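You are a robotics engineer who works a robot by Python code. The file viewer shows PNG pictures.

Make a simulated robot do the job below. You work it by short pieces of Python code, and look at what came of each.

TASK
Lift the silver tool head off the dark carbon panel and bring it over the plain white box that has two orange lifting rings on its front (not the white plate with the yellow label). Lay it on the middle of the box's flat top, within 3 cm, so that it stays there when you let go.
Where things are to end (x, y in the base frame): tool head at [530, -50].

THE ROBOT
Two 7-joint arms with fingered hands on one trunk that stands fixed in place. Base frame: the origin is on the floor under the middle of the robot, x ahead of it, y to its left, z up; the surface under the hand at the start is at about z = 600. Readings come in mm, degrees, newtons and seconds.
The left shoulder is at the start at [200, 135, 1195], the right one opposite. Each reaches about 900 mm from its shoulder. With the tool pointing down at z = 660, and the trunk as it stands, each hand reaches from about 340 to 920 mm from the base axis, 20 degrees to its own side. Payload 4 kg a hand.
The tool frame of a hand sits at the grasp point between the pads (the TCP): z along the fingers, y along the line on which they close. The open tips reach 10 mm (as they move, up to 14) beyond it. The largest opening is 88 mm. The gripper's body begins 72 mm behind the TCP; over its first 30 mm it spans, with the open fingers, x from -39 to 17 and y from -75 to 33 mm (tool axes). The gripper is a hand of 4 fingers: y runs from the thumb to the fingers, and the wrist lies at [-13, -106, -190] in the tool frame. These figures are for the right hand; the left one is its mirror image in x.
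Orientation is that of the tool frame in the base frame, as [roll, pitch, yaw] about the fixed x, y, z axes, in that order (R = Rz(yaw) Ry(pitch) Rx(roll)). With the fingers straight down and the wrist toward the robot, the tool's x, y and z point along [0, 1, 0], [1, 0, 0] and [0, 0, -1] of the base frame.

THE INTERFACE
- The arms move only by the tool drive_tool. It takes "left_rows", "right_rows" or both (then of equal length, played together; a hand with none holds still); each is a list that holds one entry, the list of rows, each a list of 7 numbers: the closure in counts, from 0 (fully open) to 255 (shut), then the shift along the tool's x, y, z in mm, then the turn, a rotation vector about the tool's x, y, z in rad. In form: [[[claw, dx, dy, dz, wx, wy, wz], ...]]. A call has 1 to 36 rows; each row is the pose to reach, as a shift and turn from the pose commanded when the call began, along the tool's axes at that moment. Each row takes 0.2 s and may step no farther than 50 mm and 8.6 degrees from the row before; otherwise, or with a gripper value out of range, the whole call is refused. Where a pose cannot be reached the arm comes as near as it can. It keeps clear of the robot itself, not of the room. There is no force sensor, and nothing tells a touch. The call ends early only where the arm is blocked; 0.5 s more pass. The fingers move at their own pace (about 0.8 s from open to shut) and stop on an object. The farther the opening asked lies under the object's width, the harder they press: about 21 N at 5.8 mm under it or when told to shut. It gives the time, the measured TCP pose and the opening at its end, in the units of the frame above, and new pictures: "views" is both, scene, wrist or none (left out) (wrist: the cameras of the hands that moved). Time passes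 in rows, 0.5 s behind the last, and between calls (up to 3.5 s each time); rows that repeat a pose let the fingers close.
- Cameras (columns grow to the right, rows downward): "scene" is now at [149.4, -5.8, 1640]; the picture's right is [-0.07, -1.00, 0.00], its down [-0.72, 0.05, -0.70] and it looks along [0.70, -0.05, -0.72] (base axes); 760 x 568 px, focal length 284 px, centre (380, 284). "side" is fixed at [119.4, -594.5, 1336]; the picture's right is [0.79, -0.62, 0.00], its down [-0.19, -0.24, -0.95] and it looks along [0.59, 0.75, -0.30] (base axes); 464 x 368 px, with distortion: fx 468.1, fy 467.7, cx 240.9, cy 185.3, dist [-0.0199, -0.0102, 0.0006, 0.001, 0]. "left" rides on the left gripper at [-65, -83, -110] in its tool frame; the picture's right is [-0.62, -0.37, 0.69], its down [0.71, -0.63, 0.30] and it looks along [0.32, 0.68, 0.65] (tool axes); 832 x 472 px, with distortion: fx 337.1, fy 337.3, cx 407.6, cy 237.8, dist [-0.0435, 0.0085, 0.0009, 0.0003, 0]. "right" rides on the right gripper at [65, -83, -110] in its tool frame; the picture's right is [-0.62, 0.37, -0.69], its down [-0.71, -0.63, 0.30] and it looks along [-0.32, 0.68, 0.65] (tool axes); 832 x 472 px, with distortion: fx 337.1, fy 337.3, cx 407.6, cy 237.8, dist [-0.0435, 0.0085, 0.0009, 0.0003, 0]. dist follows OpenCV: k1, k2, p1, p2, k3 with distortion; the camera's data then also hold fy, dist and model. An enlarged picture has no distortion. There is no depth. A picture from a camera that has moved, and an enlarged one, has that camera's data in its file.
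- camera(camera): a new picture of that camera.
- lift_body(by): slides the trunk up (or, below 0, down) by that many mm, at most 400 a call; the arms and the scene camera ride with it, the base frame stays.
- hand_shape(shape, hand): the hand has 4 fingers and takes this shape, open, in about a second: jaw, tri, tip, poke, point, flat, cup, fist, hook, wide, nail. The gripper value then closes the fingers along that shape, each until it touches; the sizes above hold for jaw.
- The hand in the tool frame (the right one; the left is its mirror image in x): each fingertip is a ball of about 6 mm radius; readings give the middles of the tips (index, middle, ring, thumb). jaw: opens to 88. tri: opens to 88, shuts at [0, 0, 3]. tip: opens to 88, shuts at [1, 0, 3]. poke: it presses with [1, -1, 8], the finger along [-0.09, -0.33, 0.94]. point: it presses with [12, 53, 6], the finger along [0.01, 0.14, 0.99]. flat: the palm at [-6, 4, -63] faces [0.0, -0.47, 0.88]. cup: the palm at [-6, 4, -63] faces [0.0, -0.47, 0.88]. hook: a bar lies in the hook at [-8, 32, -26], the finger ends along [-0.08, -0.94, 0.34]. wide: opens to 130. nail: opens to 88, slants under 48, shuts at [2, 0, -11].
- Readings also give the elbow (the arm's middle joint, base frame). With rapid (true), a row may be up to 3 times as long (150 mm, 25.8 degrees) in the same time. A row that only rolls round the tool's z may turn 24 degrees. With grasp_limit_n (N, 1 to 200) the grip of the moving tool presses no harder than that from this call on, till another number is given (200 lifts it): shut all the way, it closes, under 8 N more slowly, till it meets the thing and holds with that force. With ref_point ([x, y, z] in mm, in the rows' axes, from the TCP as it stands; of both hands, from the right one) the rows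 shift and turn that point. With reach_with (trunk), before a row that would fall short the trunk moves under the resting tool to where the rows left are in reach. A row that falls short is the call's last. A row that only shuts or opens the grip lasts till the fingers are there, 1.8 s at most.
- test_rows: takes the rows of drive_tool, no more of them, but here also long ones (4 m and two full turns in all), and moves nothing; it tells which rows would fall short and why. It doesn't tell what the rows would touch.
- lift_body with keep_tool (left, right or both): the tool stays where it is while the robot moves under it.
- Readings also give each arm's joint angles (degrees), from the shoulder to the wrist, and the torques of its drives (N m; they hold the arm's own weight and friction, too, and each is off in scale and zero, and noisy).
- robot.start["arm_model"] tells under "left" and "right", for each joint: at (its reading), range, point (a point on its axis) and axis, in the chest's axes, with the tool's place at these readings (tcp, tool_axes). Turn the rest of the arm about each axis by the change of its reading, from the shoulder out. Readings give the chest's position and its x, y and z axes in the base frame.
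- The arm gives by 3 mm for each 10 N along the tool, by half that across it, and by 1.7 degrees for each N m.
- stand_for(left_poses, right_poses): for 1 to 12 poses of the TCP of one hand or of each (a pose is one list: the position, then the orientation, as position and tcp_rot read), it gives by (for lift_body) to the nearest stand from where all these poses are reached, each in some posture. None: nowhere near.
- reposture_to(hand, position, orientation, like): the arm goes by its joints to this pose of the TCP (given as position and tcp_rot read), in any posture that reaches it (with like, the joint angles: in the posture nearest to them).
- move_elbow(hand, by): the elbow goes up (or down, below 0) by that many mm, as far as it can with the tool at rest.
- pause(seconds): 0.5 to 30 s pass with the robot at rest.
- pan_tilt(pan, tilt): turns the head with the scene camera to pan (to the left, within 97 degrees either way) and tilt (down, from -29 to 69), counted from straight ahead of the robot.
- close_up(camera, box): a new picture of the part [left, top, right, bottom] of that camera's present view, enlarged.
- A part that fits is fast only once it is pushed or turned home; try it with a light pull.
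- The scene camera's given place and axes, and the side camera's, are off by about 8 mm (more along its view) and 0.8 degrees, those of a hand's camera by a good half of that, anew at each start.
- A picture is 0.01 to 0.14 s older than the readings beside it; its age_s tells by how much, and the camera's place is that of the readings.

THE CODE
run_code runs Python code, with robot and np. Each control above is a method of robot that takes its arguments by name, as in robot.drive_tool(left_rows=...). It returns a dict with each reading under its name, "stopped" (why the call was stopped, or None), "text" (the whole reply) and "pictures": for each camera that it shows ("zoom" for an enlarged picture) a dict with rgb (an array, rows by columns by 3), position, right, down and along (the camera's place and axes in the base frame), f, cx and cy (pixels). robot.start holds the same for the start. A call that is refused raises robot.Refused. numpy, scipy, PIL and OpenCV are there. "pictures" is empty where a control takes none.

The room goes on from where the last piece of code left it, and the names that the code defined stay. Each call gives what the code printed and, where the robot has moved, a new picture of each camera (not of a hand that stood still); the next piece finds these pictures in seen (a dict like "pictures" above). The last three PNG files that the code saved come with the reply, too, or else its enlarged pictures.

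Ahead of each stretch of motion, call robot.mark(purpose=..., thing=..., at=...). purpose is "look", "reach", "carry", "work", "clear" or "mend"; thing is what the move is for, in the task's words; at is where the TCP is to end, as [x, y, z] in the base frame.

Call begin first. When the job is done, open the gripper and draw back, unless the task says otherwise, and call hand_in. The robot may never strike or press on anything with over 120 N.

Request:
begin()

```text
The code runs in /workdir/runs/start0.
time: 0.0
left_position: [611.2, 261.7, 1250.6]
left_tcp_rot: [-179.9, 0.0, 90.0]
left_gripper_width: 87.3
left_shape: jaw
left_fingertips: [[-4.9, 49.0, 1.8], [9.5, 49.9, 2.7], [22.6, 49.5, 0.1], [-0.6, -49.6, 0.9]]
left_joint angles: [19.1, -0.5, -5.5, 118.1, 28.8, 31.2, -45.3]
left_joint torques: [-0.1, -8.01, -0.46, -6.15, 0.36, -0.24, 0.14]
left_elbow: [231.8, 146.9, 1556.5]
right_position: [450.2, -256.9, 1242.9]
right_tcp_rot: [-180.0, 0.1, 90.0]
right_gripper_width: 87.8
right_shape: jaw
right_fingertips: [[5.0, 48.5, 2.3], [-8.7, 50.3, 2.4], [-23.1, 50.2, 0.1], [-0.6, -50.2, 1.5]]
right_joint angles: [11.7, -25.7, -22.0, 139.2, 18.6, 34.9, -46.8]
right_joint torques: [-0.24, 0.12, 1.17, -6.22, 0.28, -0.32, 0.04]
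right_elbow: [76.6, -124.1, 1536.0]
trunk travel left (down, up): [-650.0, 120.0]
chest position: [201.3, 0.1, 1195.4]
chest axes: [[1.0, -0.0002, -0.001], [0.0002, 1.0, 0.0], [0.001, 0.0, 1.0]]
head pan, tilt: [-3.8, 45.8]
at 0 s; pictures: scene, right, left, side
```

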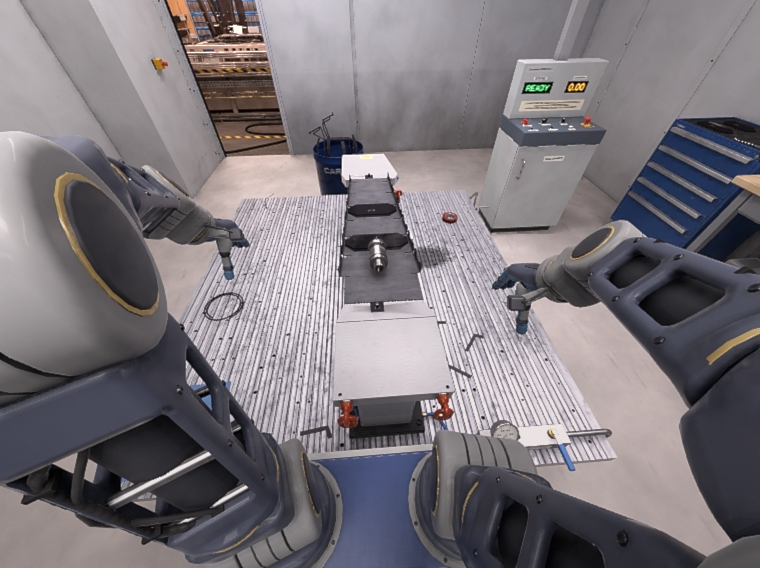

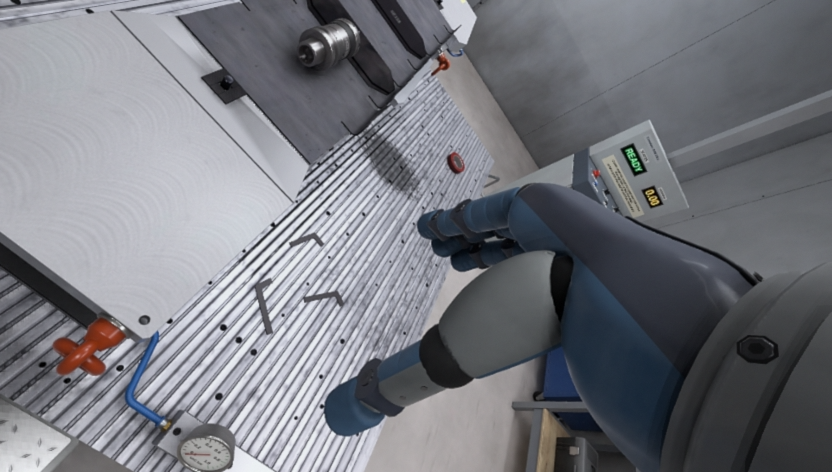

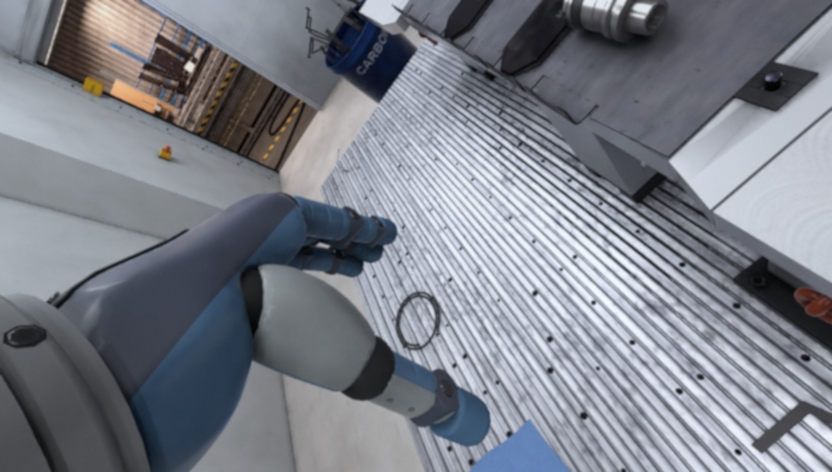

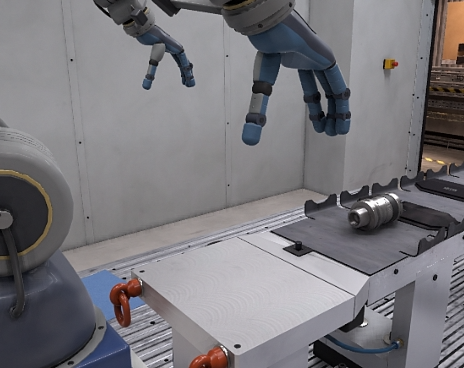

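```python
from PIL import Image
import cv2
S=robot.start
print({k:v for k,v in S.items() if k not in('pictures','text')})
for k,p in S['pictures'].items():
    print(k,{a:b for a,b in p.items() if a!='rgb'})
z1=robot.close_up(camera='scene',box=[330,200,430,300])
z2=robot.close_up(camera='side',box=[320,170,420,250])
z3=robot.close_up(camera='right',box=[270,0,390,90])
for z in (z1,z2,z3):
    print({a:b for a,b in z['pictures']['zoom'].items() if a!='rgb'}, z['pictures']['zoom']['rgb'].shape)
```

```text
{'stopped': None, 'time': 0.0, 'left_position': [611.2, 261.7, 1250.6], 'left_tcp_rot': [-179.9, 0.0, 90.0], 'left_gripper_width': 87.3, 'left_shape': 'jaw', 'left_fingertips': [[-4.9, 49.0, 1.8], [9.5, 49.9, 2.7], [22.6, 49.5, 0.1], [-0.6, -49.6, 0.9]], 'left_joint angles': [19.1, -0.5, -5.5, 118.1, 28.8, 31.2, -45.3], 'left_joint torques': [-0.1, -8.01, -0.46, -6.15, 0.36, -0.24, 0.14], 'left_elbow': [231.8, 146.9, 1556.5], 'right_position': [450.2, -256.9, 1242.9], 'right_tcp_rot': [-180.0, 0.1, 90.0], 'right_gripper_width': 87.8, 'right_shape': 'jaw', 'right_fingertips': [[5.0, 48.5, 2.3], [-8.7, 50.3, 2.4], [-23.1, 50.2, 0.1], [-0.6, -50.2, 1.5]], 'right_joint angles': [11.7, -25.7, -22.0, 139.2, 18.6, 34.9, -46.8], 'right_joint torques': [-0.24, 0.12, 1.17, -6.22, 0.28, -0.32, 0.04], 'right_elbow': [76.6, -124.1, 1536.0], 'trunk travel left (down, up)': [-650.0, 120.0], 'chest position': [201.3, 0.1, 1195.4], 'chest axes': [[1.0, -0.0002, -0.001], [0.0002, 1.0, 0.0], [0.001, 0.0, 1.0]], 'head pan, tilt': [-3.8, 45.8], 'arm_model': {'left': {'at': [19.06, -0.5, -5.49, 118.14, 28.81, 31.19, -45.29], 'range': [[-124.0, 124.0], [-84.0, 118.0], [-147.0, 147.0], [2.0, 147.0], [-164.0, 164.0], [-115.0, 115.0], [-172.0, 172.0]], 'point': [[-1.0, 135.0, -149.5], [-1.2, 135.0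, 0.5], [-2.2, 134.7, 108.6], [29.2, 149.3, 361.2], [127.2, 194.1, 346.7], [302.5, 274.0, 246.0], [344.7, 274.0, 190.2]], 'axis': [[-0.001, 0.0, 1.0], [-0.3266, 0.9452, -0.0003], [0.0093, 0.0029, -1.0], [-0.4155, 0.9096, -0.0012], [-0.8064, -0.3677, 0.4631], [-0.5668, 0.7038, -0.4282], [-0.6026, 0.0002, 0.798]], 'slides': [False, False, False, False, False, False, False], 'tcp': [408.6, 261.4, 56.3], 'tool_axes': [[0.0004, 1.0, 0.0001], [1.0, -0.0004, 0.001], [0.001, 0.0001, -1.0]]}, 'right': {'at': [11.7, -25.68, -22.05, 139.17, 18.57, 34.91, -46.81], 'range': [[-124.0, 124.0], [-84.0, 118.0], [-147.0, 147.0], [2.0, 147.0], [-164.0, 164.0], [-115.0, 115.0], [-172.0, 172.0]], 'point': [[-1.0, -135.0, -149.5], [-1.2, -135.0, 0.5], [-47.1, -125.5, 97.9], [-127.0, -123.2, 340.0], [-34.0, -178.9, 330.3], [141.3, -269.6, 239.3], [183.4, -269.6, 183.4]], 'axis': [[0.001, 0.0, -1.0], [0.2028, 0.9792, 0.0002], [-0.4252, 0.0879, 0.9008], [0.5191, 0.839, 0.1632], [0.8065, -0.4176, -0.4186], [0.5822, 0.6842, 0.4392], [0.6024, -0.0003, -0.7982]], 'slides': [False, False, False, False, False, False, False], 'tcp': [247.3, -257.1, 49.6], 'tool_axes': [[0.0005, 1.0, -0.0001], [1.0, -0.0005, 0.0008], [0.0008, -0.0001, -1.0]]}}}
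scene {'position': array([ 149.4,   -5.8, 1640. ]), 'right': array([-6.650e-02, -9.978e-01,  1.000e-04]), 'down': array([-0.7155,  0.0476, -0.697 ]), 'along': array([ 0.6954, -0.0464, -0.7171]), 'f': 284.2, 'cx': 380.0, 'cy': 284.0, 'age_s': 0.052}
right {'position': array([ 367.2, -193. , 1353. ]), 'right': array([ 0.3673, -0.6201,  0.6931]), 'down': array([-0.63  , -0.7141, -0.305 ]), 'along': array([ 0.6842, -0.3246, -0.653 ]), 'f': 337.1, 'cx': 407.6, 'cy': 237.8, 'fy': 337.3, 'dist': array([-0.0435,  0.0085,  0.0009,  0.0003,  0.    ]), 'model': 'radial', 'age_s': 0.049}
left {'position': array([ 530.3,  197.5, 1359.3]), 'right': array([-0.369 , -0.6214, -0.6912]), 'down': array([-0.6307,  0.7136, -0.3048]), 'along': array([ 0.6827,  0.3235, -0.6552]), 'f': 337.1, 'cx': 407.6, 'cy': 237.8, 'fy': 337.3, 'dist': array([-0.0435,  0.0085,  0.0009,  0.0003,  0.    ]), 'model': 'radial', 'age_s': 0.046}
side {'position': array([ 119.4, -594.5, 1336. ]), 'right': array([ 0.787, -0.617,  0.   ]), 'down': array([-0.1863, -0.2376, -0.9533]), 'along': array([ 0.5882,  0.7502, -0.3019]), 'f': 468.1, 'cx': 240.9, 'cy': 185.3, 'fy': 467.7, 'dist': array([-0.0199, -0.0102,  0.0006,  0.001 ,  0.    ]), 'model': 'radial', 'age_s': 0.117}
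{'position': array([ 149.4,   -5.8, 1640. ]), 'right': array([-6.650e-02, -9.978e-01,  1.000e-04]), 'down': array([-0.7155,  0.0476, -0.697 ]), 'along': array([ 0.6954, -0.0464, -0.7171]), 'f': 1614.5, 'cx': 380.0, 'cy': 477.1, 'age_s': 0.052} (568, 760, 3)
{'position': array([ 119.4, -594.5, 1336. ]), 'right': array([ 0.787, -0.617,  0.   ]), 'down': array([-0.1863, -0.2376, -0.9533]), 'along': array([ 0.5882,  0.7502, -0.3019]), 'f': 2163.2, 'cx': -365.7, 'cy': 72.6, 'age_s': 0.117} (374, 464, 3)
{'position': array([ 367.2, -193. , 1353. ]), 'right': array([ 0.3673, -0.6201,  0.6931]), 'down': array([-0.63  , -0.7141, -0.305 ]), 'along': array([ 0.6842, -0.3246, -0.653 ]), 'f': 1671.3, 'cx': 811.0, 'cy': 1212.9, 'age_s': 0.049} (474, 832, 3)
at 0 s; pictures: 002_zoom.png, 003_zoom.png, 004_zoom.png
```

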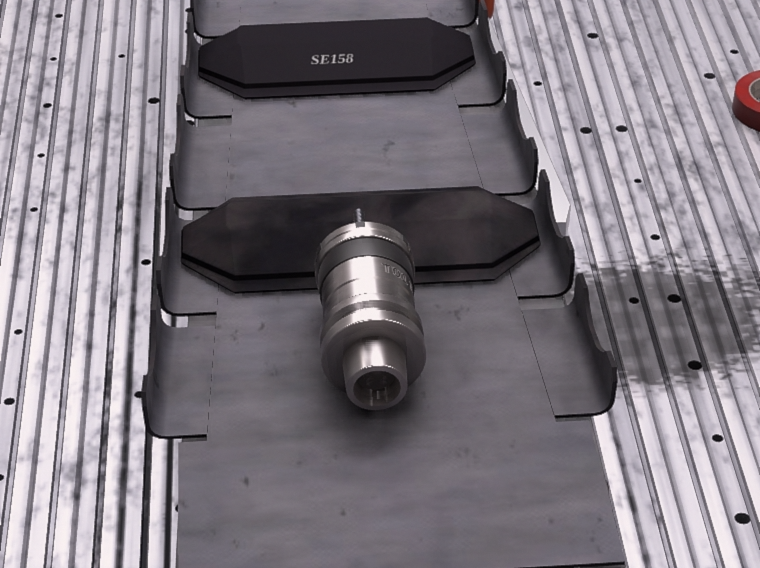

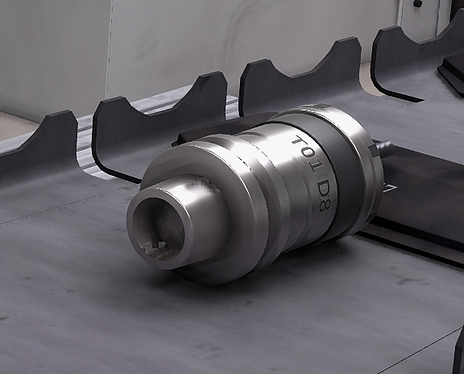

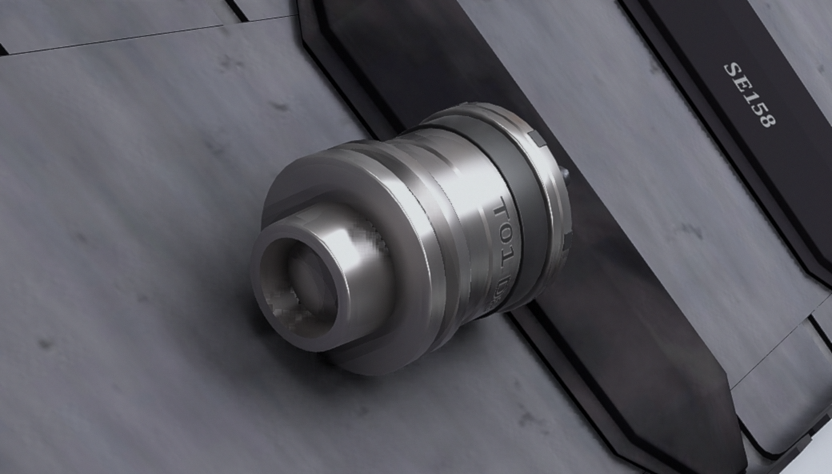

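```python
Z={'s1':z1['pictures']['zoom'],'d1':z2['pictures']['zoom'],'r1':z3['pictures']['zoom']}
Z['l1']=robot.close_up(camera='left',box=[540,0,690,85])['pictures']['zoom']
Z['s2']=robot.close_up(camera='scene',box=[310,285,480,435])['pictures']['zoom']
Z['d2']=robot.close_up(camera='side',box=[100,190,400,368])['pictures']['zoom']
for k in('l1','s2','d2'): print({a:b for a,b in Z[k].items() if a!='rgb'},Z[k]['rgb'].shape)
```

```text
{'position': array([ 530.3,  197.5, 1359.3]), 'right': array([-0.369 , -0.6214, -0.6912]), 'down': array([-0.6307,  0.7136, -0.3048]), 'along': array([ 0.6827,  0.3235, -0.6552]), 'f': 1707.0, 'cx': -671.5, 'cy': 1259.5, 'age_s': 0.046} (474, 832, 3)
{'position': array([ 149.4,   -5.8, 1640. ]), 'right': array([-6.650e-02, -9.978e-01,  1.000e-04]), 'down': array([-0.7155,  0.0476, -0.697 ]), 'along': array([ 0.6954, -0.0464, -0.7171]), 'f': 1076.3, 'cx': 323.2, 'cy': -3.8, 'age_s': 0.052} (568, 760, 3)
{'position': array([ 119.4, -594.5, 1336. ]), 'right': array([ 0.787, -0.617,  0.   ]), 'down': array([-0.1863, -0.2376, -0.9533]), 'along': array([ 0.5882,  0.7502, -0.3019]), 'f': 720.2, 'cx': 218.0, 'cy': 71.0, 'age_s': 0.117} (374, 464, 3)
at 0 s; pictures: 005_zoom.png, 006_zoom.png, 007_zoom.png
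```

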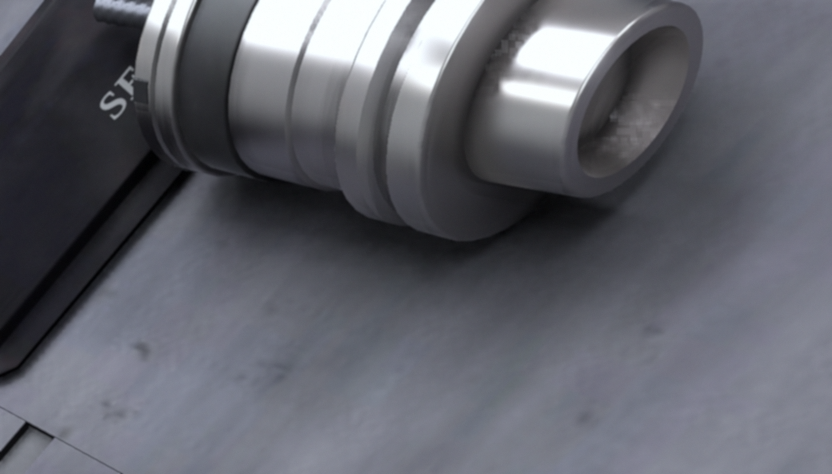

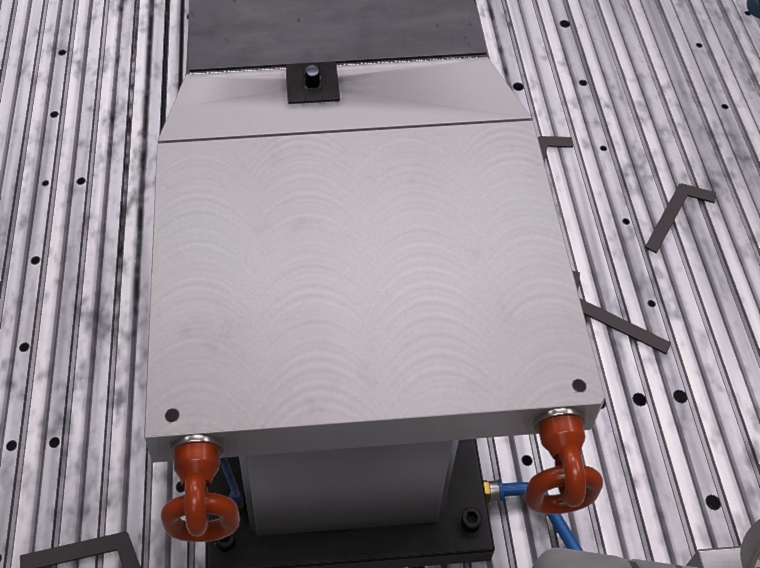

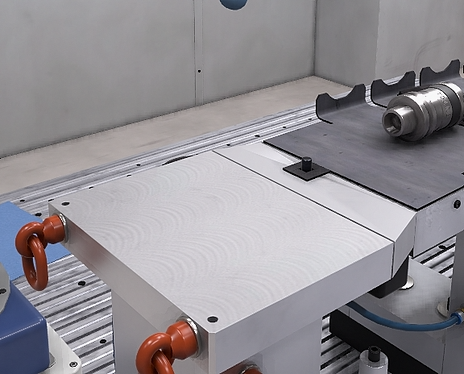

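```python
def ray(p,u,v):
    if 'dist' in p and p.get('dist') is not None:
        K=np.array([[p['f'],0,p['cx']],[0,p.get('fy',p['f']),p['cy']],[0,0,1]])
        x,y=cv2.undistortPoints(np.array([[[u,v]]],float),K,np.array(p['dist'],float))[0,0]
    else:
        x=(u-p['cx'])/p['f'];y=(v-p['cy'])/p.get('fy',p['f'])
    d=np.array(p['along'])+x*np.array(p['right'])+y*np.array(p['down'])
    return np.array(p['position'],float),d/np.linalg.norm(d)
def tri(obs):
    A=np.zeros((3,3));b=np.zeros(3);R=[]
    for p,u,v in obs:
        o,d=ray(p,u,v);M=np.eye(3)-np.outer(d,d);A+=M;b+=M@o;R.append((o,M))
    X=np.linalg.solve(A,b)
    return X.round(1),[round(float(np.linalg.norm(M@(X-o))),1) for o,M in R]
def atz(p,u,v,z):
    o,d=ray(p,u,v);return (o+d*(z-o[2])/d[2]).round(1)
def proj(p,X):
    X=np.atleast_2d(np.array(X,float))-p['position']
    c=np.stack([X@p['right'],X@p['down'],X@p['along']],1)
    x=c[:,0]/c[:,2];y=c[:,1]/c[:,2]
    if p.get('dist') is not None:
        k1,k2,p1,p2,k3=p['dist'];r2=x*x+y*y;s=1+k1*r2+k2*r2*r2+k3*r2**3
        x,y=x*s+2*p1*x*y+p2*(r2+2*x*x),y*s+p1*(r2+2*y*y)+2*p2*x*y
    return np.stack([p['cx']+p['f']*x,p['cy']+p.get('fy',p['f'])*y],1)
P=S['pictures']
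print('near end',tri([(Z['s1'],378,388),(Z['d1'],158,229),(Z['r1'],298,290),(Z['l1'],634,100)]))
print('near end LR',tri([(Z['r1'],298,290),(Z['l1'],634,100)]))
print('tip',tri([(Z['s1'],359,211),(Z['d1'],388,148),(Z['r1'],566,173),(Z['l1'],98,5)]))
print('bolt',tri([(Z['s2'],312,71),(Z['d2'],307,160),(P['right'],228,80),(P['left'],773,80)]))
print('holeR',tri([(Z['s2'],579,385),(Z['d2'],212,319),(P['right'],144,320)]))
print('holeL',tri([(Z['s2'],172,415),(Z['d2'],65,203)]))
print('farR',tri([(Z['s2'],531,119),(Z['d2'],394,241),(P['right'],294,203)]))
print('farL',tri([(Z['s2'],160,142),(Z['d2'],212,151),(P['right'],113,12),(P['left'],712,210)]))
print('nearR',tri([(Z['s2'],600,403),(Z['d2'],214,334),(P['right'],140,339)]))
print('nearL',tri([(Z['s2'],146,437),(Z['d2'],48,203)]))
print('panel nearR',tri([(Z['s2'],487,54),(Z['d2'],418,209),(P['right'],310,164)]))
print('panel nearL',tri([(Z['s2'],188,71),(Z['d2'],263,141),(P['right'],177,16),(P['left'],669,157)]))
```

```text
near end (array([847.7, -49.4, 987.5]), [6.0, 8.4, 7.4, 3.9])
near end LR (array([857.3, -53.1, 977.9]), [2.7, 2.7])
tip (array([1023.5,  -48.4,  987.4]), [5.2, 9.6, 9.4, 4.3])
bolt (array([708.3, -31.6, 967. ]), [7.6, 7.3, 6.7, 5.7])
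holeR (array([ 437.5, -191.9,  959.8]), [6.9, 7.9, 2.5])
holeL (array([435.3,  73. , 958.2]), [7.7, 7.7])
farR (array([ 654.9, -206.3,  959.6]), [6.5, 6.7, 5.2])
farL (array([659. ,  91.7, 950.6]), [6.8, 9.3, 7.2, 4.5])
nearR (array([ 426.6, -203.6,  956.4]), [6.6, 4.8, 2.1])
nearL (array([423. ,  89.2, 955.6]), [8.1, 8.1])
panel nearR (array([ 723.8, -182.1,  961.6]), [5.6, 5.7, 4.3])
panel nearL (array([727.7,  69.7, 954.1]), [6.2, 8.3, 6.6, 3.6])
at 0 s; pictures: none, as the robot has not moved
```

```python
Z['r2']=robot.close_up(camera='right',box=[0,0,416,236])['pictures']['zoom']
Z['r3']=robot.close_up(camera='right',box=[0,170,416,406])['pictures']['zoom']
Z['l2']=robot.close_up(camera='left',box=[416,0,832,236])['pictures']['zoom']
```

```text
at 0 s; pictures: 008_zoom.png, 009_zoom.png, 010_zoom.png
```

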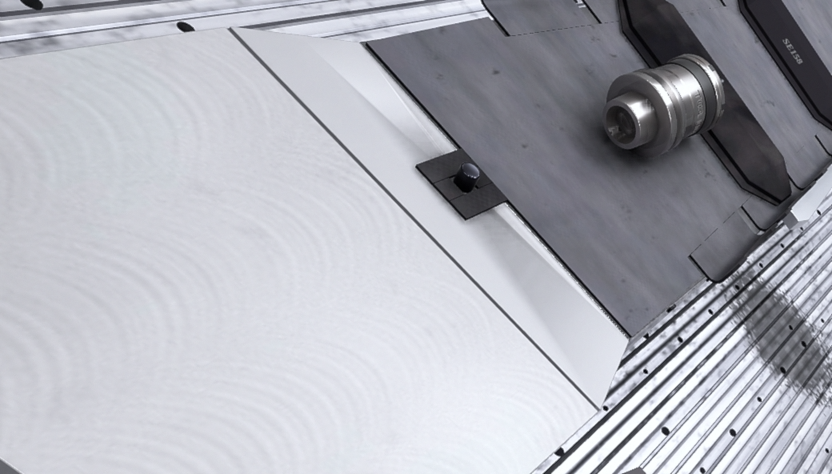

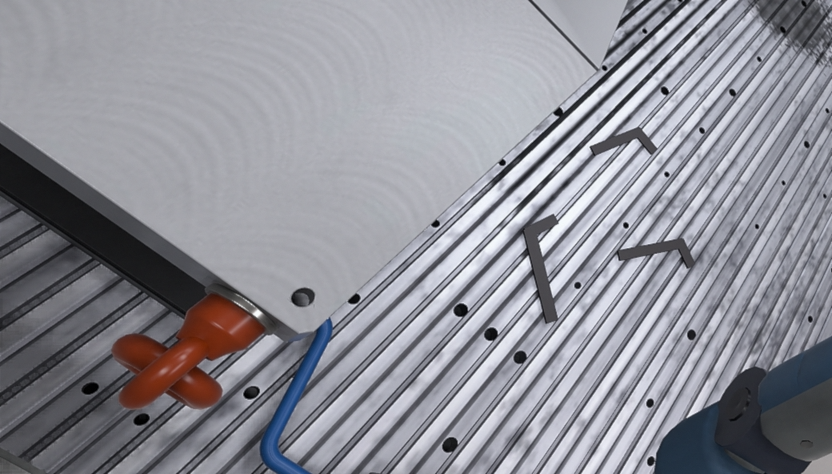

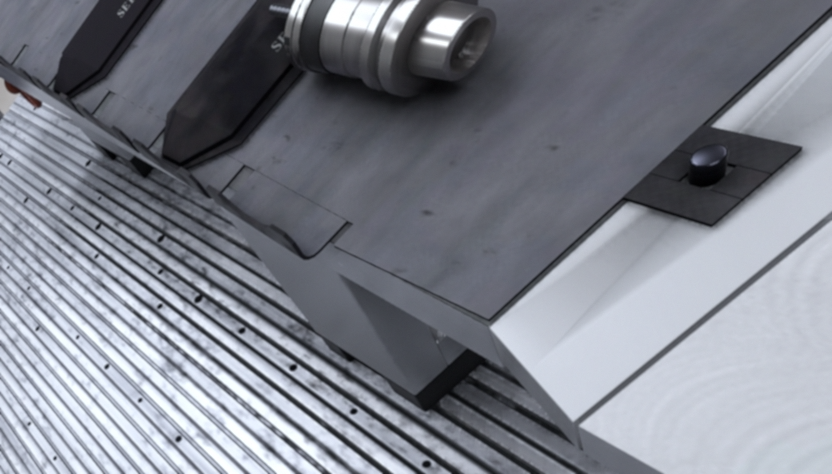

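```python
Z['d3']=robot.close_up(camera='side',box=[220,40,380,167])['pictures']['zoom']
Z['d4']=robot.close_up(camera='side',box=[264,160,464,318])['pictures']['zoom']
Z['s3']=robot.close_up(camera='scene',box=[290,160,500,320])['pictures']['zoom']
```

```text
at 0 s; pictures: 011_zoom.png, 012_zoom.png, 013_zoom.png
```

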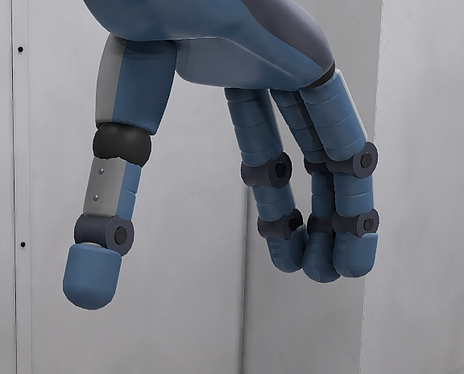

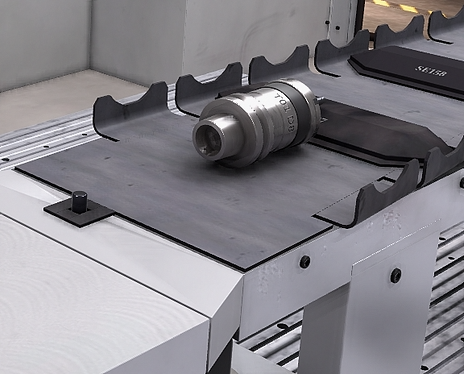

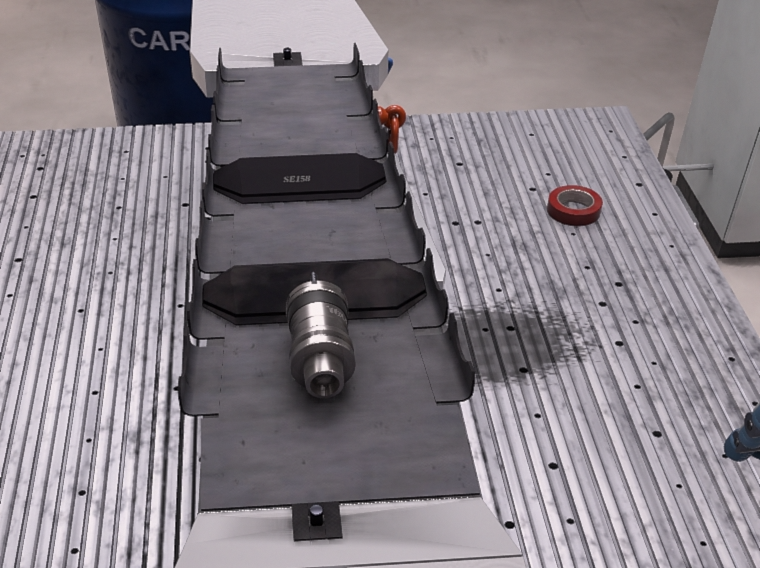

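```python
from scipy.optimize import least_squares
from scipy.spatial.transform import Rotation as Rot
cam_of={'s':'scene','d':'side','r':'right','l':'left'}
obs={
'near':[('s1',378,388),('d1',158,229),('r1',298,290),('l1',634,100)],
'tip':[('s1',359,211),('d1',388,148),('r1',566,173),('l1',98,5)],
'bolt':[('s2',312,71),('d4',79,194),('r2',471,171),('l2',709,155)],
'holeR':[('s2',579,385),('d2',212,319),('r3',303,297)],
'holeL':[('s2',172,415),('d2',65,203)],
'farR':[('s2',531,119),('d4',210,319),('r2',599,409)],
'farL':[('s2',160,142),('d2',212,151),('r2',230,28),('l2',577,424)],
'pnR':[('s2',487,54),('d4',245,270),('r2',630,336)],
'pnL':[('s2',188,71),('d4',14,168),('r2',365,43),('l2',490,320)],
'plL':[('s2',288,103),('d4',43,209),('r2',416,166),('l2',711,225)],
'plR':[('s2',340,100),('d4',80,226),('r2',465,220),('l2',802,147)],
'tabR':[('s1',555,416),('d4',312,215),('r2',690,256)],
'tabL':[('s1',207,436),('d4',118,140),('r2',508,35),('l2',352,222)],
'key1':[('s2',651,249),('r3',620,255)],
'key2':[('s2',668,348),('r3',552,321)],
}
def adj(p,q):
    R=Rot.from_rotvec(q[3:]).as_matrix();a=dict(p)
    a['position']=p['position']+q[:3]
    for k in('right','down','along'):a[k]=R@p[k]
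    return a
cams=['s','d','r','l'];sig={'s':(8,.8),'d':(8,.8),'r':(4.5,.45),'l':(4.5,.45)}
names=list(obs)
X0=np.array([tri([(Z[k],u,v) for k,u,v in obs[n]])[0] for n in names])
def res(x):
    Q=dict(zip(cams,x[:24].reshape(4,6)));X=x[24:].reshape(-1,3);r=[]
    for c in cams:
        r+=list(Q[c][:3]/(sig[c][0]/1.5))+list(Q[c][3:]/np.radians(sig[c][1]/1.5))
    for n,Xi in zip(names,X):
        for k,u,v in obs[n]:
            p=adj(Z[k],Q[k[0]]);e=proj(p,Xi)[0]-[u,v]
            r+=list(e/p['f']*np.linalg.norm(Xi-p['position'])/1.0)
    D=dict(zip(names,X))
    r+=[(D['farR'][2]-D['farL'][2])/.5,(D['holeR'][2]-D['holeL'][2])/.5,(D['holeR'][2]-D['farR'][2])/.5,(D['pnR'][2]-D['pnL'][2])/.5]
    return np.array(r)
sol=least_squares(res,np.r_[np.zeros(24),X0.ravel()],x_scale=np.r_[np.tile([1,1,1,.002,.002,.002],4),np.ones(X0.size)])
Q=dict(zip(cams,sol.x[:24].reshape(4,6)))
for c in cams:print(c,Q[c][:3].round(1),np.degrees(Q[c][3:]).round(2))
D=dict(zip(names,sol.x[24:].reshape(-1,3)))
for n in names:print(n,D[n].round(1))
print(np.abs(sol.fun[24:]).max(),np.sqrt((sol.fun[24:]**2).mean()))
ZA={k:adj(Z[k],Q[k[0]]) for k in Z}
def Rm(rpy):return Rot.from_euler('xyz',rpy,degrees=True).as_matrix()
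for h in('right','left'):
    T=np.array(S[h+'_position'])+np.array(S[h+'_fingertips'])@Rm(S[h+'_tcp_rot']).T
    print(h,T.round(1),proj(ZA['d3'],T).round(0),proj(Z['d3'],T).round(0))
```

```text
s [-6.7  2.5  0.2] [ 0.21  0.06 -0.23]
d [ 2.8 -3.8 -6.2] [ 0.43 -0.38 -0.17]
r [0.1 3.8 1.5] [0.03 0.16 0.47]
l [ 1.1 -3.4  0.4] [-0.05 -0.12 -0.32]
near [845.1 -49.4 989.9]
tip [1019.1  -48.8  990.7]
bolt [706.3 -32.1 971.4]
holeR [ 438.6 -190.   954.1]
holeL [437.8  76.1 954.2]
farR [ 658.2 -203.9  953.9]
farL [657.   92.1 953.8]
pnR [ 727.  -179.5  956.8]
pnL [725.9  69.2 956.7]
plL [686.7 -11.  956.2]
plR [686.5 -53.1 956.5]
tabR [ 844.  -157.9  959.5]
tabL [842.5  53.7 959.7]
key1 [ 748.4 -408.6  581.6]
key2 [ 628.2 -390.2  590.6]
1.157077959572603 0.4134983509368913
right [[ 498.7 -251.9 1240.6]
 [ 500.5 -265.6 1240.5]
 [ 500.4 -280.  1242.8]
 [ 400.  -257.5 1241.4]] [[276. 259.]
 [306. 263.]
 [337. 263.]
 [ 82. 291.]] [[292. 262.]
 [323. 267.]
 [354. 267.]
 [100. 296.]]
left [[ 660.2  256.8 1248.7]
 [ 661.1  271.2 1247.8]
 [ 660.7  284.3 1250.4]
 [ 561.6  261.1 1249.8]] [[ -87.  127.]
 [ -96.  127.]
 [-106.  122.]
 [-212.  132.]] [[ -76.  122.]
 [ -86.  122.]
 [ -96.  117.]
 [-202.  128.]]
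at 0 s; pictures: none, as the robot has not moved
```

```python
Z['s4']=robot.close_up(camera='scene',box=[470,255,570,345])['pictures']['zoom']
Z['s5']=robot.close_up(camera='scene',box=[180,205,280,295])['pictures']['zoom']
Z['d5']=robot.close_up(camera='side',box=[125,30,215,100])['pictures']['zoom']
TT={h:np.array(S[h+'_position'])+np.array(S[h+'_fingertips'])@Rm(S[h+'_tcp_rot']).T for h in('right','left')}
for k,h in(('s4','right'),('s5','left'),('d5','left')):
    print(k,proj(adj(Z[k],Q[k[0]]),TT[h]).round(0).tolist(),proj(Z[k],TT[h]).round(0).tolist(), 'px/mm',Z[k]['f']/np.linalg.norm(TT[h][0]-Z[k]['position']))
```

```text
s4 [[234.0, 216.0], [275.0, 209.0], [324.0, 202.0], [387.0, 483.0]] [[234.0, 239.0], [276.0, 232.0], [325.0, 225.0], [388.0, 512.0]] px/mm 3.067033461411867
s5 [[486.0, 258.0], [445.0, 260.0], [404.0, 257.0], [390.0, 453.0]] [[475.0, 268.0], [434.0, 270.0], [393.0, 266.0], [376.0, 465.0]] px/mm 2.5812807511390803
d5 [[335.0, 279.0], [319.0, 279.0], [301.0, 271.0], [113.0, 288.0]] [[354.0, 270.0], [337.0, 269.0], [319.0, 261.0], [132.0, 280.0]] px/mm 2.368915163325621
at 0 s; pictures: 014_zoom.png, 015_zoom.png, 016_zoom.png
```

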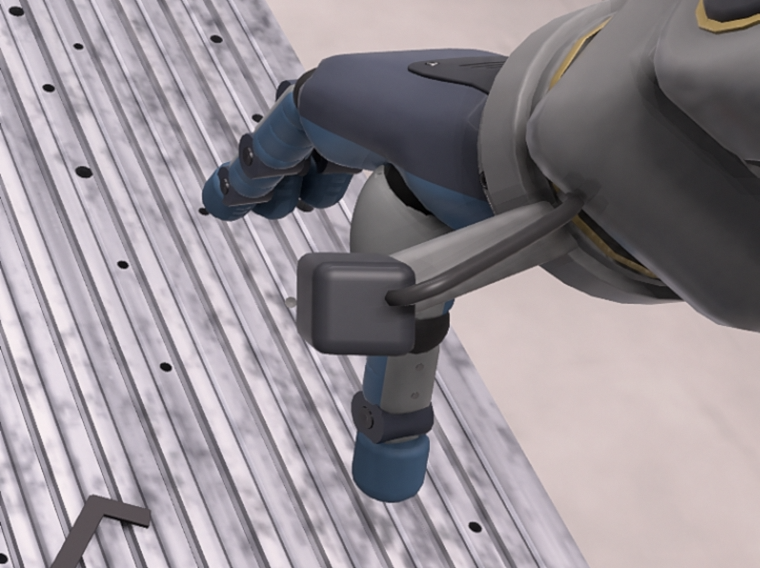

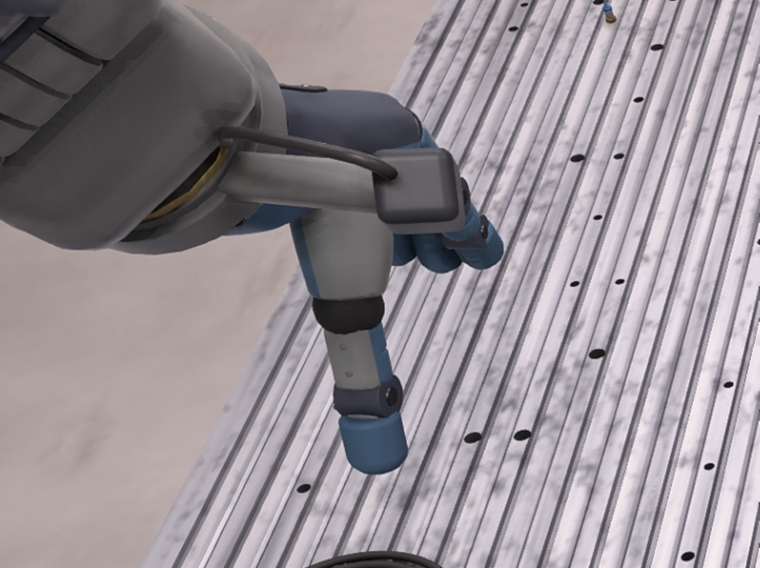

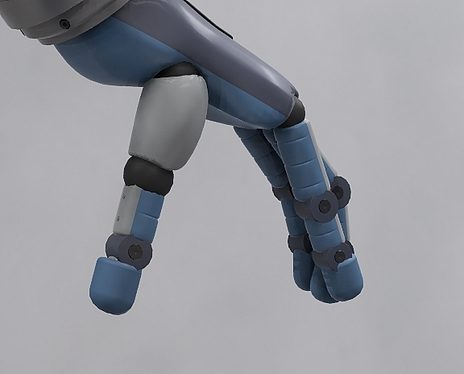

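```python
known=[('d3',TT['right'][3],90,289),('d3',TT['right'][0],289,256),('d3',TT['right'][2],353,261),('d3',TT['right'][1],322,265),
('d5',TT['left'][3],112,297),('d5',TT['left'][0],346,285),('d5',TT['left'][1],325,288),
('s4',TT['right'][0],224,200),('s4',TT['right'][1],274,198),('s4',TT['right'][3],388,475),
('s5',TT['left'][0],484,250),('s5',TT['left'][1],441,253),('s5',TT['left'][3],378,451)]
def res2(x):
    r=list(res(x));Q=dict(zip(cams,x[:24].reshape(4,6)))
    for k,X,u,v in known:
        p=adj(Z[k],Q[k[0]]);e=proj(p,X)[0]-[u,v]
        r+=list(e/p['f']*np.linalg.norm(X-p['position'])/2.5)
    return np.array(r)
sol=least_squares(res2,sol.x,x_scale=np.r_[np.tile([1,1,1,.002,.002,.002],4),np.ones(X0.size)])
Q=dict(zip(cams,sol.x[:24].reshape(4,6)))
for c in cams:print(c,Q[c][:3].round(1),np.degrees(Q[c][3:]).round(2))
D=dict(zip(names,sol.x[24:].reshape(-1,3)))
for n in names:print(n,D[n].round(1))
print(sol.fun[-26:].round(1))
ZA={k:adj(Z[k],Q[k[0]]) for k in Z}
a=D['near'];ax=D['tip']-a;L=np.linalg.norm(ax);ax/=L;print(L,ax)
def circ(s,r):
    e1=np.cross(ax,[0,0,1]);e1/=np.linalg.norm(e1);e2=np.cross(ax,e1);t=np.linspace(0,2*np.pi,90)
    return a+s*ax+r*(np.outer(np.cos(t),e1)+np.outer(np.sin(t),e2))
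def draw(prof,ks=('s1','d1','r1','l1')):
    ims=[]
    for k in ks:
        im=np.ascontiguousarray(ZA[k]['rgb']).copy()
        sc=2 if k=='d1' else 1.3
        im=cv2.resize(im,None,fx=sc,fy=sc,interpolation=cv2.INTER_CUBIC)
        for i,(s,r) in enumerate(prof):
            col=[(255,0,0),(0,255,0),(0,128,255),(255,255,0),(255,0,255),(0,255,255)][i%6]
            cv2.polylines(im,[(proj(ZA[k],circ(s,r))*sc).astype(np.int32)],True,col,1)
        c=np.zeros((750,1090,3),np.uint8);c[:im.shape[0],:im.shape[1]]=im[:750,:1090];ims.append(c)
    Image.fromarray(np.vstack([np.hstack(ims[:2]),np.hstack(ims[2:])])).save('ov.png')
draw([(0,18),(32,31.5),(58,31.5),(105,29),(135,31)])
```

```text
s [-7.6  0.8 -2.4] [ 0.34  0.05 -0.28]
d [ 2.   1.2 -7.9] [ 0.61 -0.41 -0.23]
r [-2.5  4.4  1.7] [0.16 0.2  0.44]
l [-1.9 -4.7  0.8] [-0.16 -0.01 -0.49]
near [837.5 -49.8 993.8]
tip [1009.3  -49.3  994.8]
bolt [700.2 -32.4 975.4]
holeR [ 434.9 -188.7  958.3]
holeL [434.5  75.  958.4]
farR [ 652.1 -202.5  958.1]
farL [651.6  90.8 958. ]
pnR [ 720.1 -178.4  961.1]
pnL [719.7  68.  961. ]
plL [680.8 -11.5 960.5]
plR [680.5 -53.2 960.7]
tabR [ 836.2 -157.1  963.5]
tabL [834.9  52.4 964.2]
key1 [ 741.  -404.2  589.4]
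key2 [ 622.3 -386.   597.8]
[ 0.3  0.3 -0.4  0.5 -0.7  0.3 -0.7 -0.2  1.1 -0.7 -0.7 -0.3 -0.  -0.8
  1.   0.9 -0.   0.3 -0.2 -0.1 -0.6  0.5 -0.1  0.4  0.8 -0.4]
171.8832822760529 [0.99998176 0.0024871  0.00550345]
at 0 s; pictures: none, as the robot has not moved
```

View /workdir/runs/start0/ov.png

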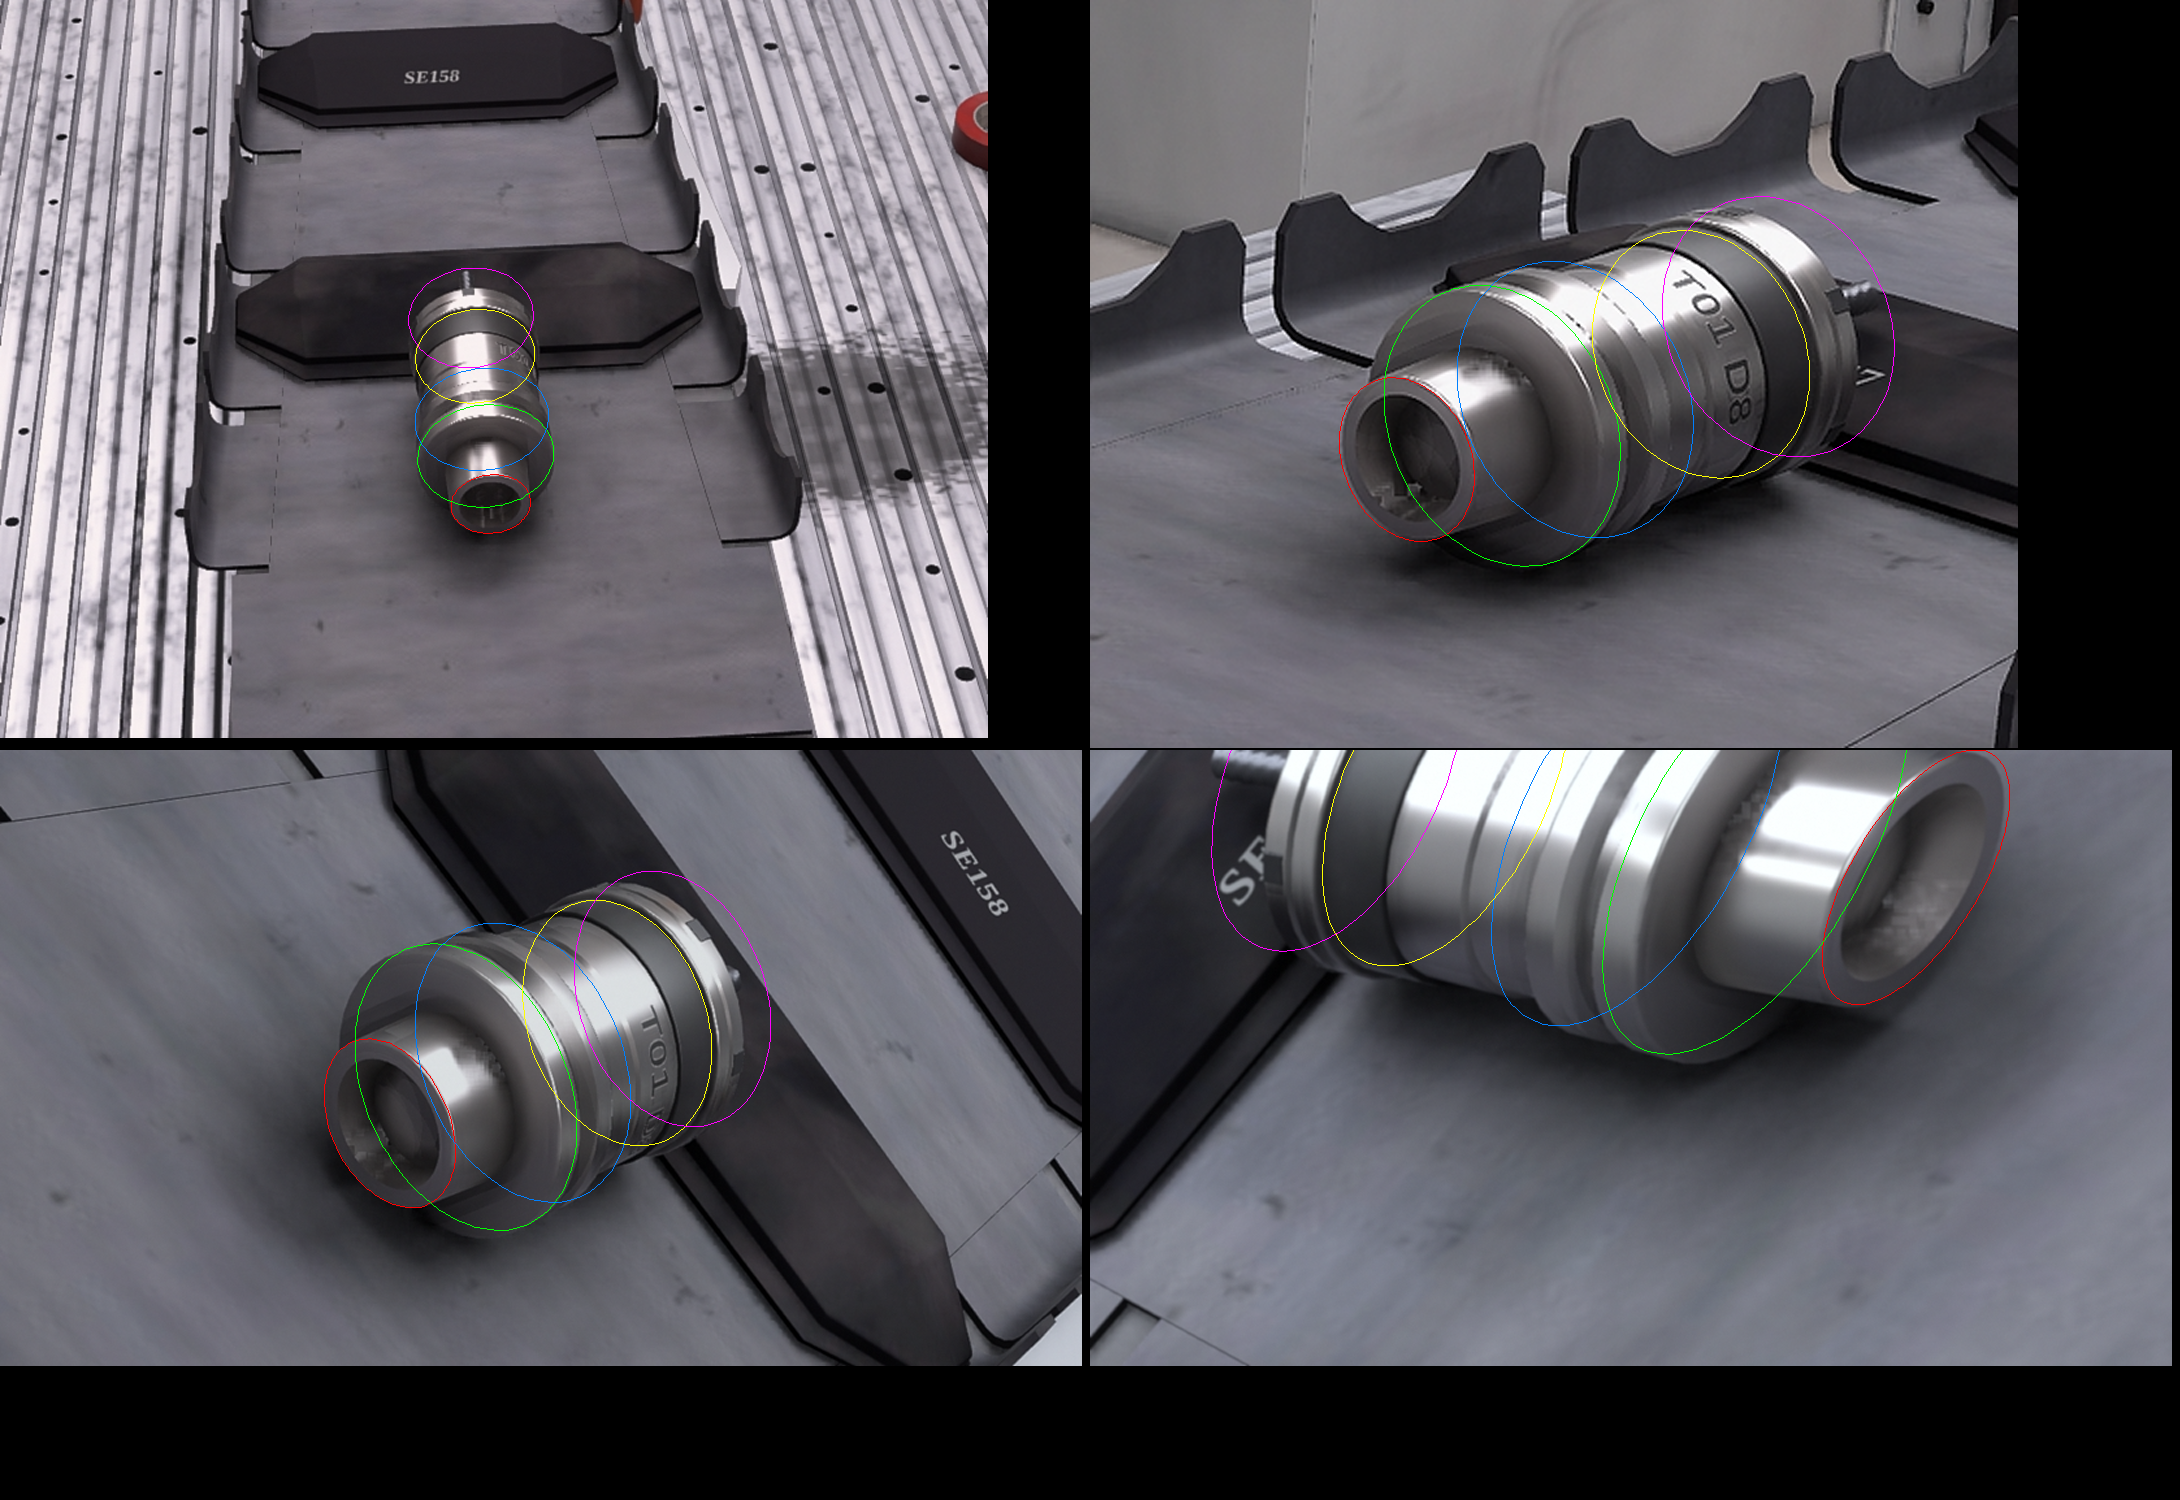

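```python
from scipy.spatial.transform import Slerp
def rows_from(p0,R0,poses,claws):
    out=[]
    for (p,R),c in zip(poses,claws):
        out.append([float(c)]+[float(x) for x in R0.T@(np.array(p)-p0)]+[float(x) for x in Rot.from_matrix(R0.T@R).as_rotvec()])
    return [out]
def Rg(yaw,tilt): # tilt: fingers lean forward (+x)
    return Rot.from_euler('y',-tilt,degrees=True).as_matrix()@Rm([180,0,yaw])
cur={h:(np.array(S[h+'_position']),Rm(S[h+'_tcp_rot'])) for h in('left','right')}
for h,yaw in(('right',180),('left',0)):
  for tilt in(0,10,20):
    R=Rg(yaw,tilt)
    poses=[([890,-49,1090],R),([908,-49,988],R),([908,-49,1060],R),([526,-52,1060],R),([526,-52,985],R),([526,-52,1120],R)]
    r=robot.test_rows(**{h+'_rows':rows_from(*cur[h],poses,[0]*6)})
    print(h,tilt,r['text'])
```

```text
right 0 right hand would fall short: row 1, 2, 3 (row 1: the arm is stretched; short by 20.0 mm and 3.0 degrees; another posture of the arm reaches the last pose; with reach_with the robot looks for a place from which the rows are in reach)
right fingertips at the last pose, as now bent (base frame): [[519.0, -3.0, 1119.0], [533.0, -2.0, 1118.0], [547.0, -2.0, 1121.0], [524.0, -102.0, 1120.0]]
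right 10 right hand would fall short: row 3 (row 3: the arm is stretched; short by 37.0 mm and 0.0 degrees; another posture of the arm reaches the last pose; with reach_with the robot looks for a place from which the rows are in reach)
right fingertips at the last pose, as now bent (base frame): [[520.0, -3.0, 1119.0], [534.0, -2.0, 1120.0], [547.0, -2.0, 1125.0], [525.0, -102.0, 1120.0]]
right 20 every row is in reach
right fingertips at the last pose, as now bent (base frame): [[520.0, -3.0, 1118.0], [534.0, -2.0, 1122.0], [546.0, -2.0, 1129.0], [525.0, -102.0, 1120.0]]
left 0 left hand would fall short: row 1, 2, 3 (row 1: the arm is stretched; short by 25.0 mm and 5.0 degrees; another posture of the arm reaches the last pose; with reach_with the robot looks for a place from which the rows are in reach)
left fingertips at the last pose, as now bent (base frame): [[520.0, -101.0, 1118.0], [534.0, -102.0, 1117.0], [548.0, -102.0, 1120.0], [525.0, -2.0, 1119.0]]
left 10 left hand would fall short: row 2, 3 (row 2: the arm is stretched; short by 23.0 mm and 0.0 degrees; another posture of the arm reaches the last pose; with reach_with the robot looks for a place from which the rows are in reach)
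left fingertips at the last pose, as now bent (base frame): [[520.0, -101.0, 1117.0], [534.0, -102.0, 1118.0], [547.0, -102.0, 1124.0], [525.0, -2.0, 1119.0]]
left 20 every row is in reach
left fingertips at the last pose, as now bent (base frame): [[521.0, -101.0, 1116.0], [534.0, -102.0, 1120.0], [546.0, -102.0, 1128.0], [525.0, -2.0, 1119.0]]
at 0 s; pictures: scene, side
```

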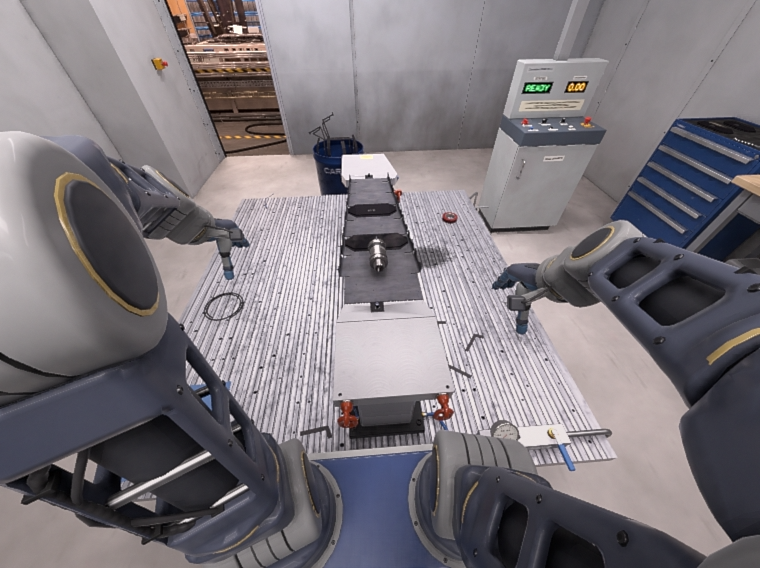

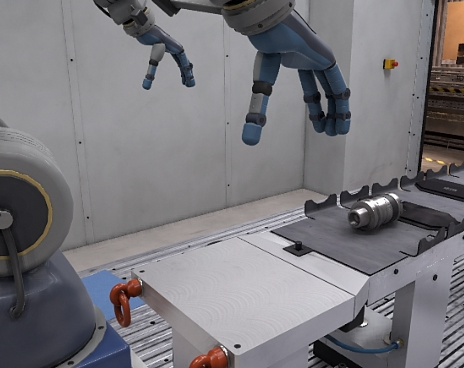

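```python
def bez(pts,t):
    pts=[np.array(p,float) for p in pts]
    while len(pts)>1: pts=[(1-t)*a_+t*b_ for a_,b_ in zip(pts[:-1],pts[1:])]
    return pts[0]
def path(pts,R0,R1,n,rot_end=1.0):
    ts=np.linspace(0,1,400);C=np.array([bez(pts,t) for t in ts]);s=np.r_[0,np.cumsum(np.linalg.norm(np.diff(C,axis=0),axis=1))];s/=s[-1]
    sl=Slerp([0,1],Rot.from_matrix([R0,R1]));out=[]
    for i in range(1,n+1):
        u=i/n;e=.5-.5*np.cos(np.pi*u);ur=min(1,u/rot_end);er=.5-.5*np.cos(np.pi*ur)
        out.append((np.array([np.interp(e,s,C[:,j]) for j in range(3)]),sl(er).as_matrix()))
    return out
def steps(p0,R0,poses):
    ps=[p0]+[p for p,_ in poses];Rs=[R0]+[R for _,R in poses]
    return max(np.linalg.norm(b-a_) for a_,b in zip(ps,ps[1:])),max(np.degrees(Rot.from_matrix(a_.T@b).magnitude()) for a_,b in zip(Rs,Rs[1:]))
def show(r):
    for k in('stopped','time','right_position','right_tcp_rot','right_gripper_width','right_fingertips','right_joint angles','right_joint torques','right_elbow','chest position'):print(k,r.get(k))
RG=Rg(180,22);appr=RG[:,2]
G=np.array([908,-49.5,986.]);PRE=G-80*appr
p0,R0=cur['right']
poses=path([p0,p0+[200,110,-10],PRE-110*appr,PRE],R0,RG,19)
print(PRE,steps(p0,R0,poses))
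rows=rows_from(p0,R0,poses,[0]*len(poses))
t=robot.test_rows(right_rows=rows_from(p0,R0,poses+[(G,RG)],[0]*(len(poses)+1)));print(t['text'])
if 'every row is in reach' in t['text']:
    robot.mark(purpose='reach',thing='silver tool head',at=G.tolist())
    r=robot.drive_tool(right_rows=rows,views='both');show(r);cmd=(PRE,RG)
```

```text
[ 878.03147253  -49.5        1060.17470837] (np.float64(43.83118620246023), np.float64(7.602897662577982))
every row is in reach
right fingertips at the last pose, as now bent (base frame): [[903.0, 0.0, 984.0], [916.0, 1.0, 988.0], [928.0, 0.0, 996.0], [907.0, -99.0, 986.0]]
stopped None
time 5.0
right_position [877.0, -49.4, 1060.5]
right_tcp_rot [179.7, 21.7, 179.8]
right_gripper_width 87.7
right_fingertips [[5.0, 48.5, 2.3], [-8.7, 50.3, 2.4], [-23.1, 50.2, 0.1], [-0.6, -50.2, 1.5]]
right_joint angles [-6.0, 56.8, -16.2, 63.2, 64.3, 59.3, -132.8]
right_joint torques [-0.9, -20.93, -0.56, -5.63, 0.44, 0.15, 0.03]
right_elbow [522.0, -112.3, 1363.4]
chest position [201.6, 0.2, 1195.2]
at 5 s; pictures: scene, right, side
```

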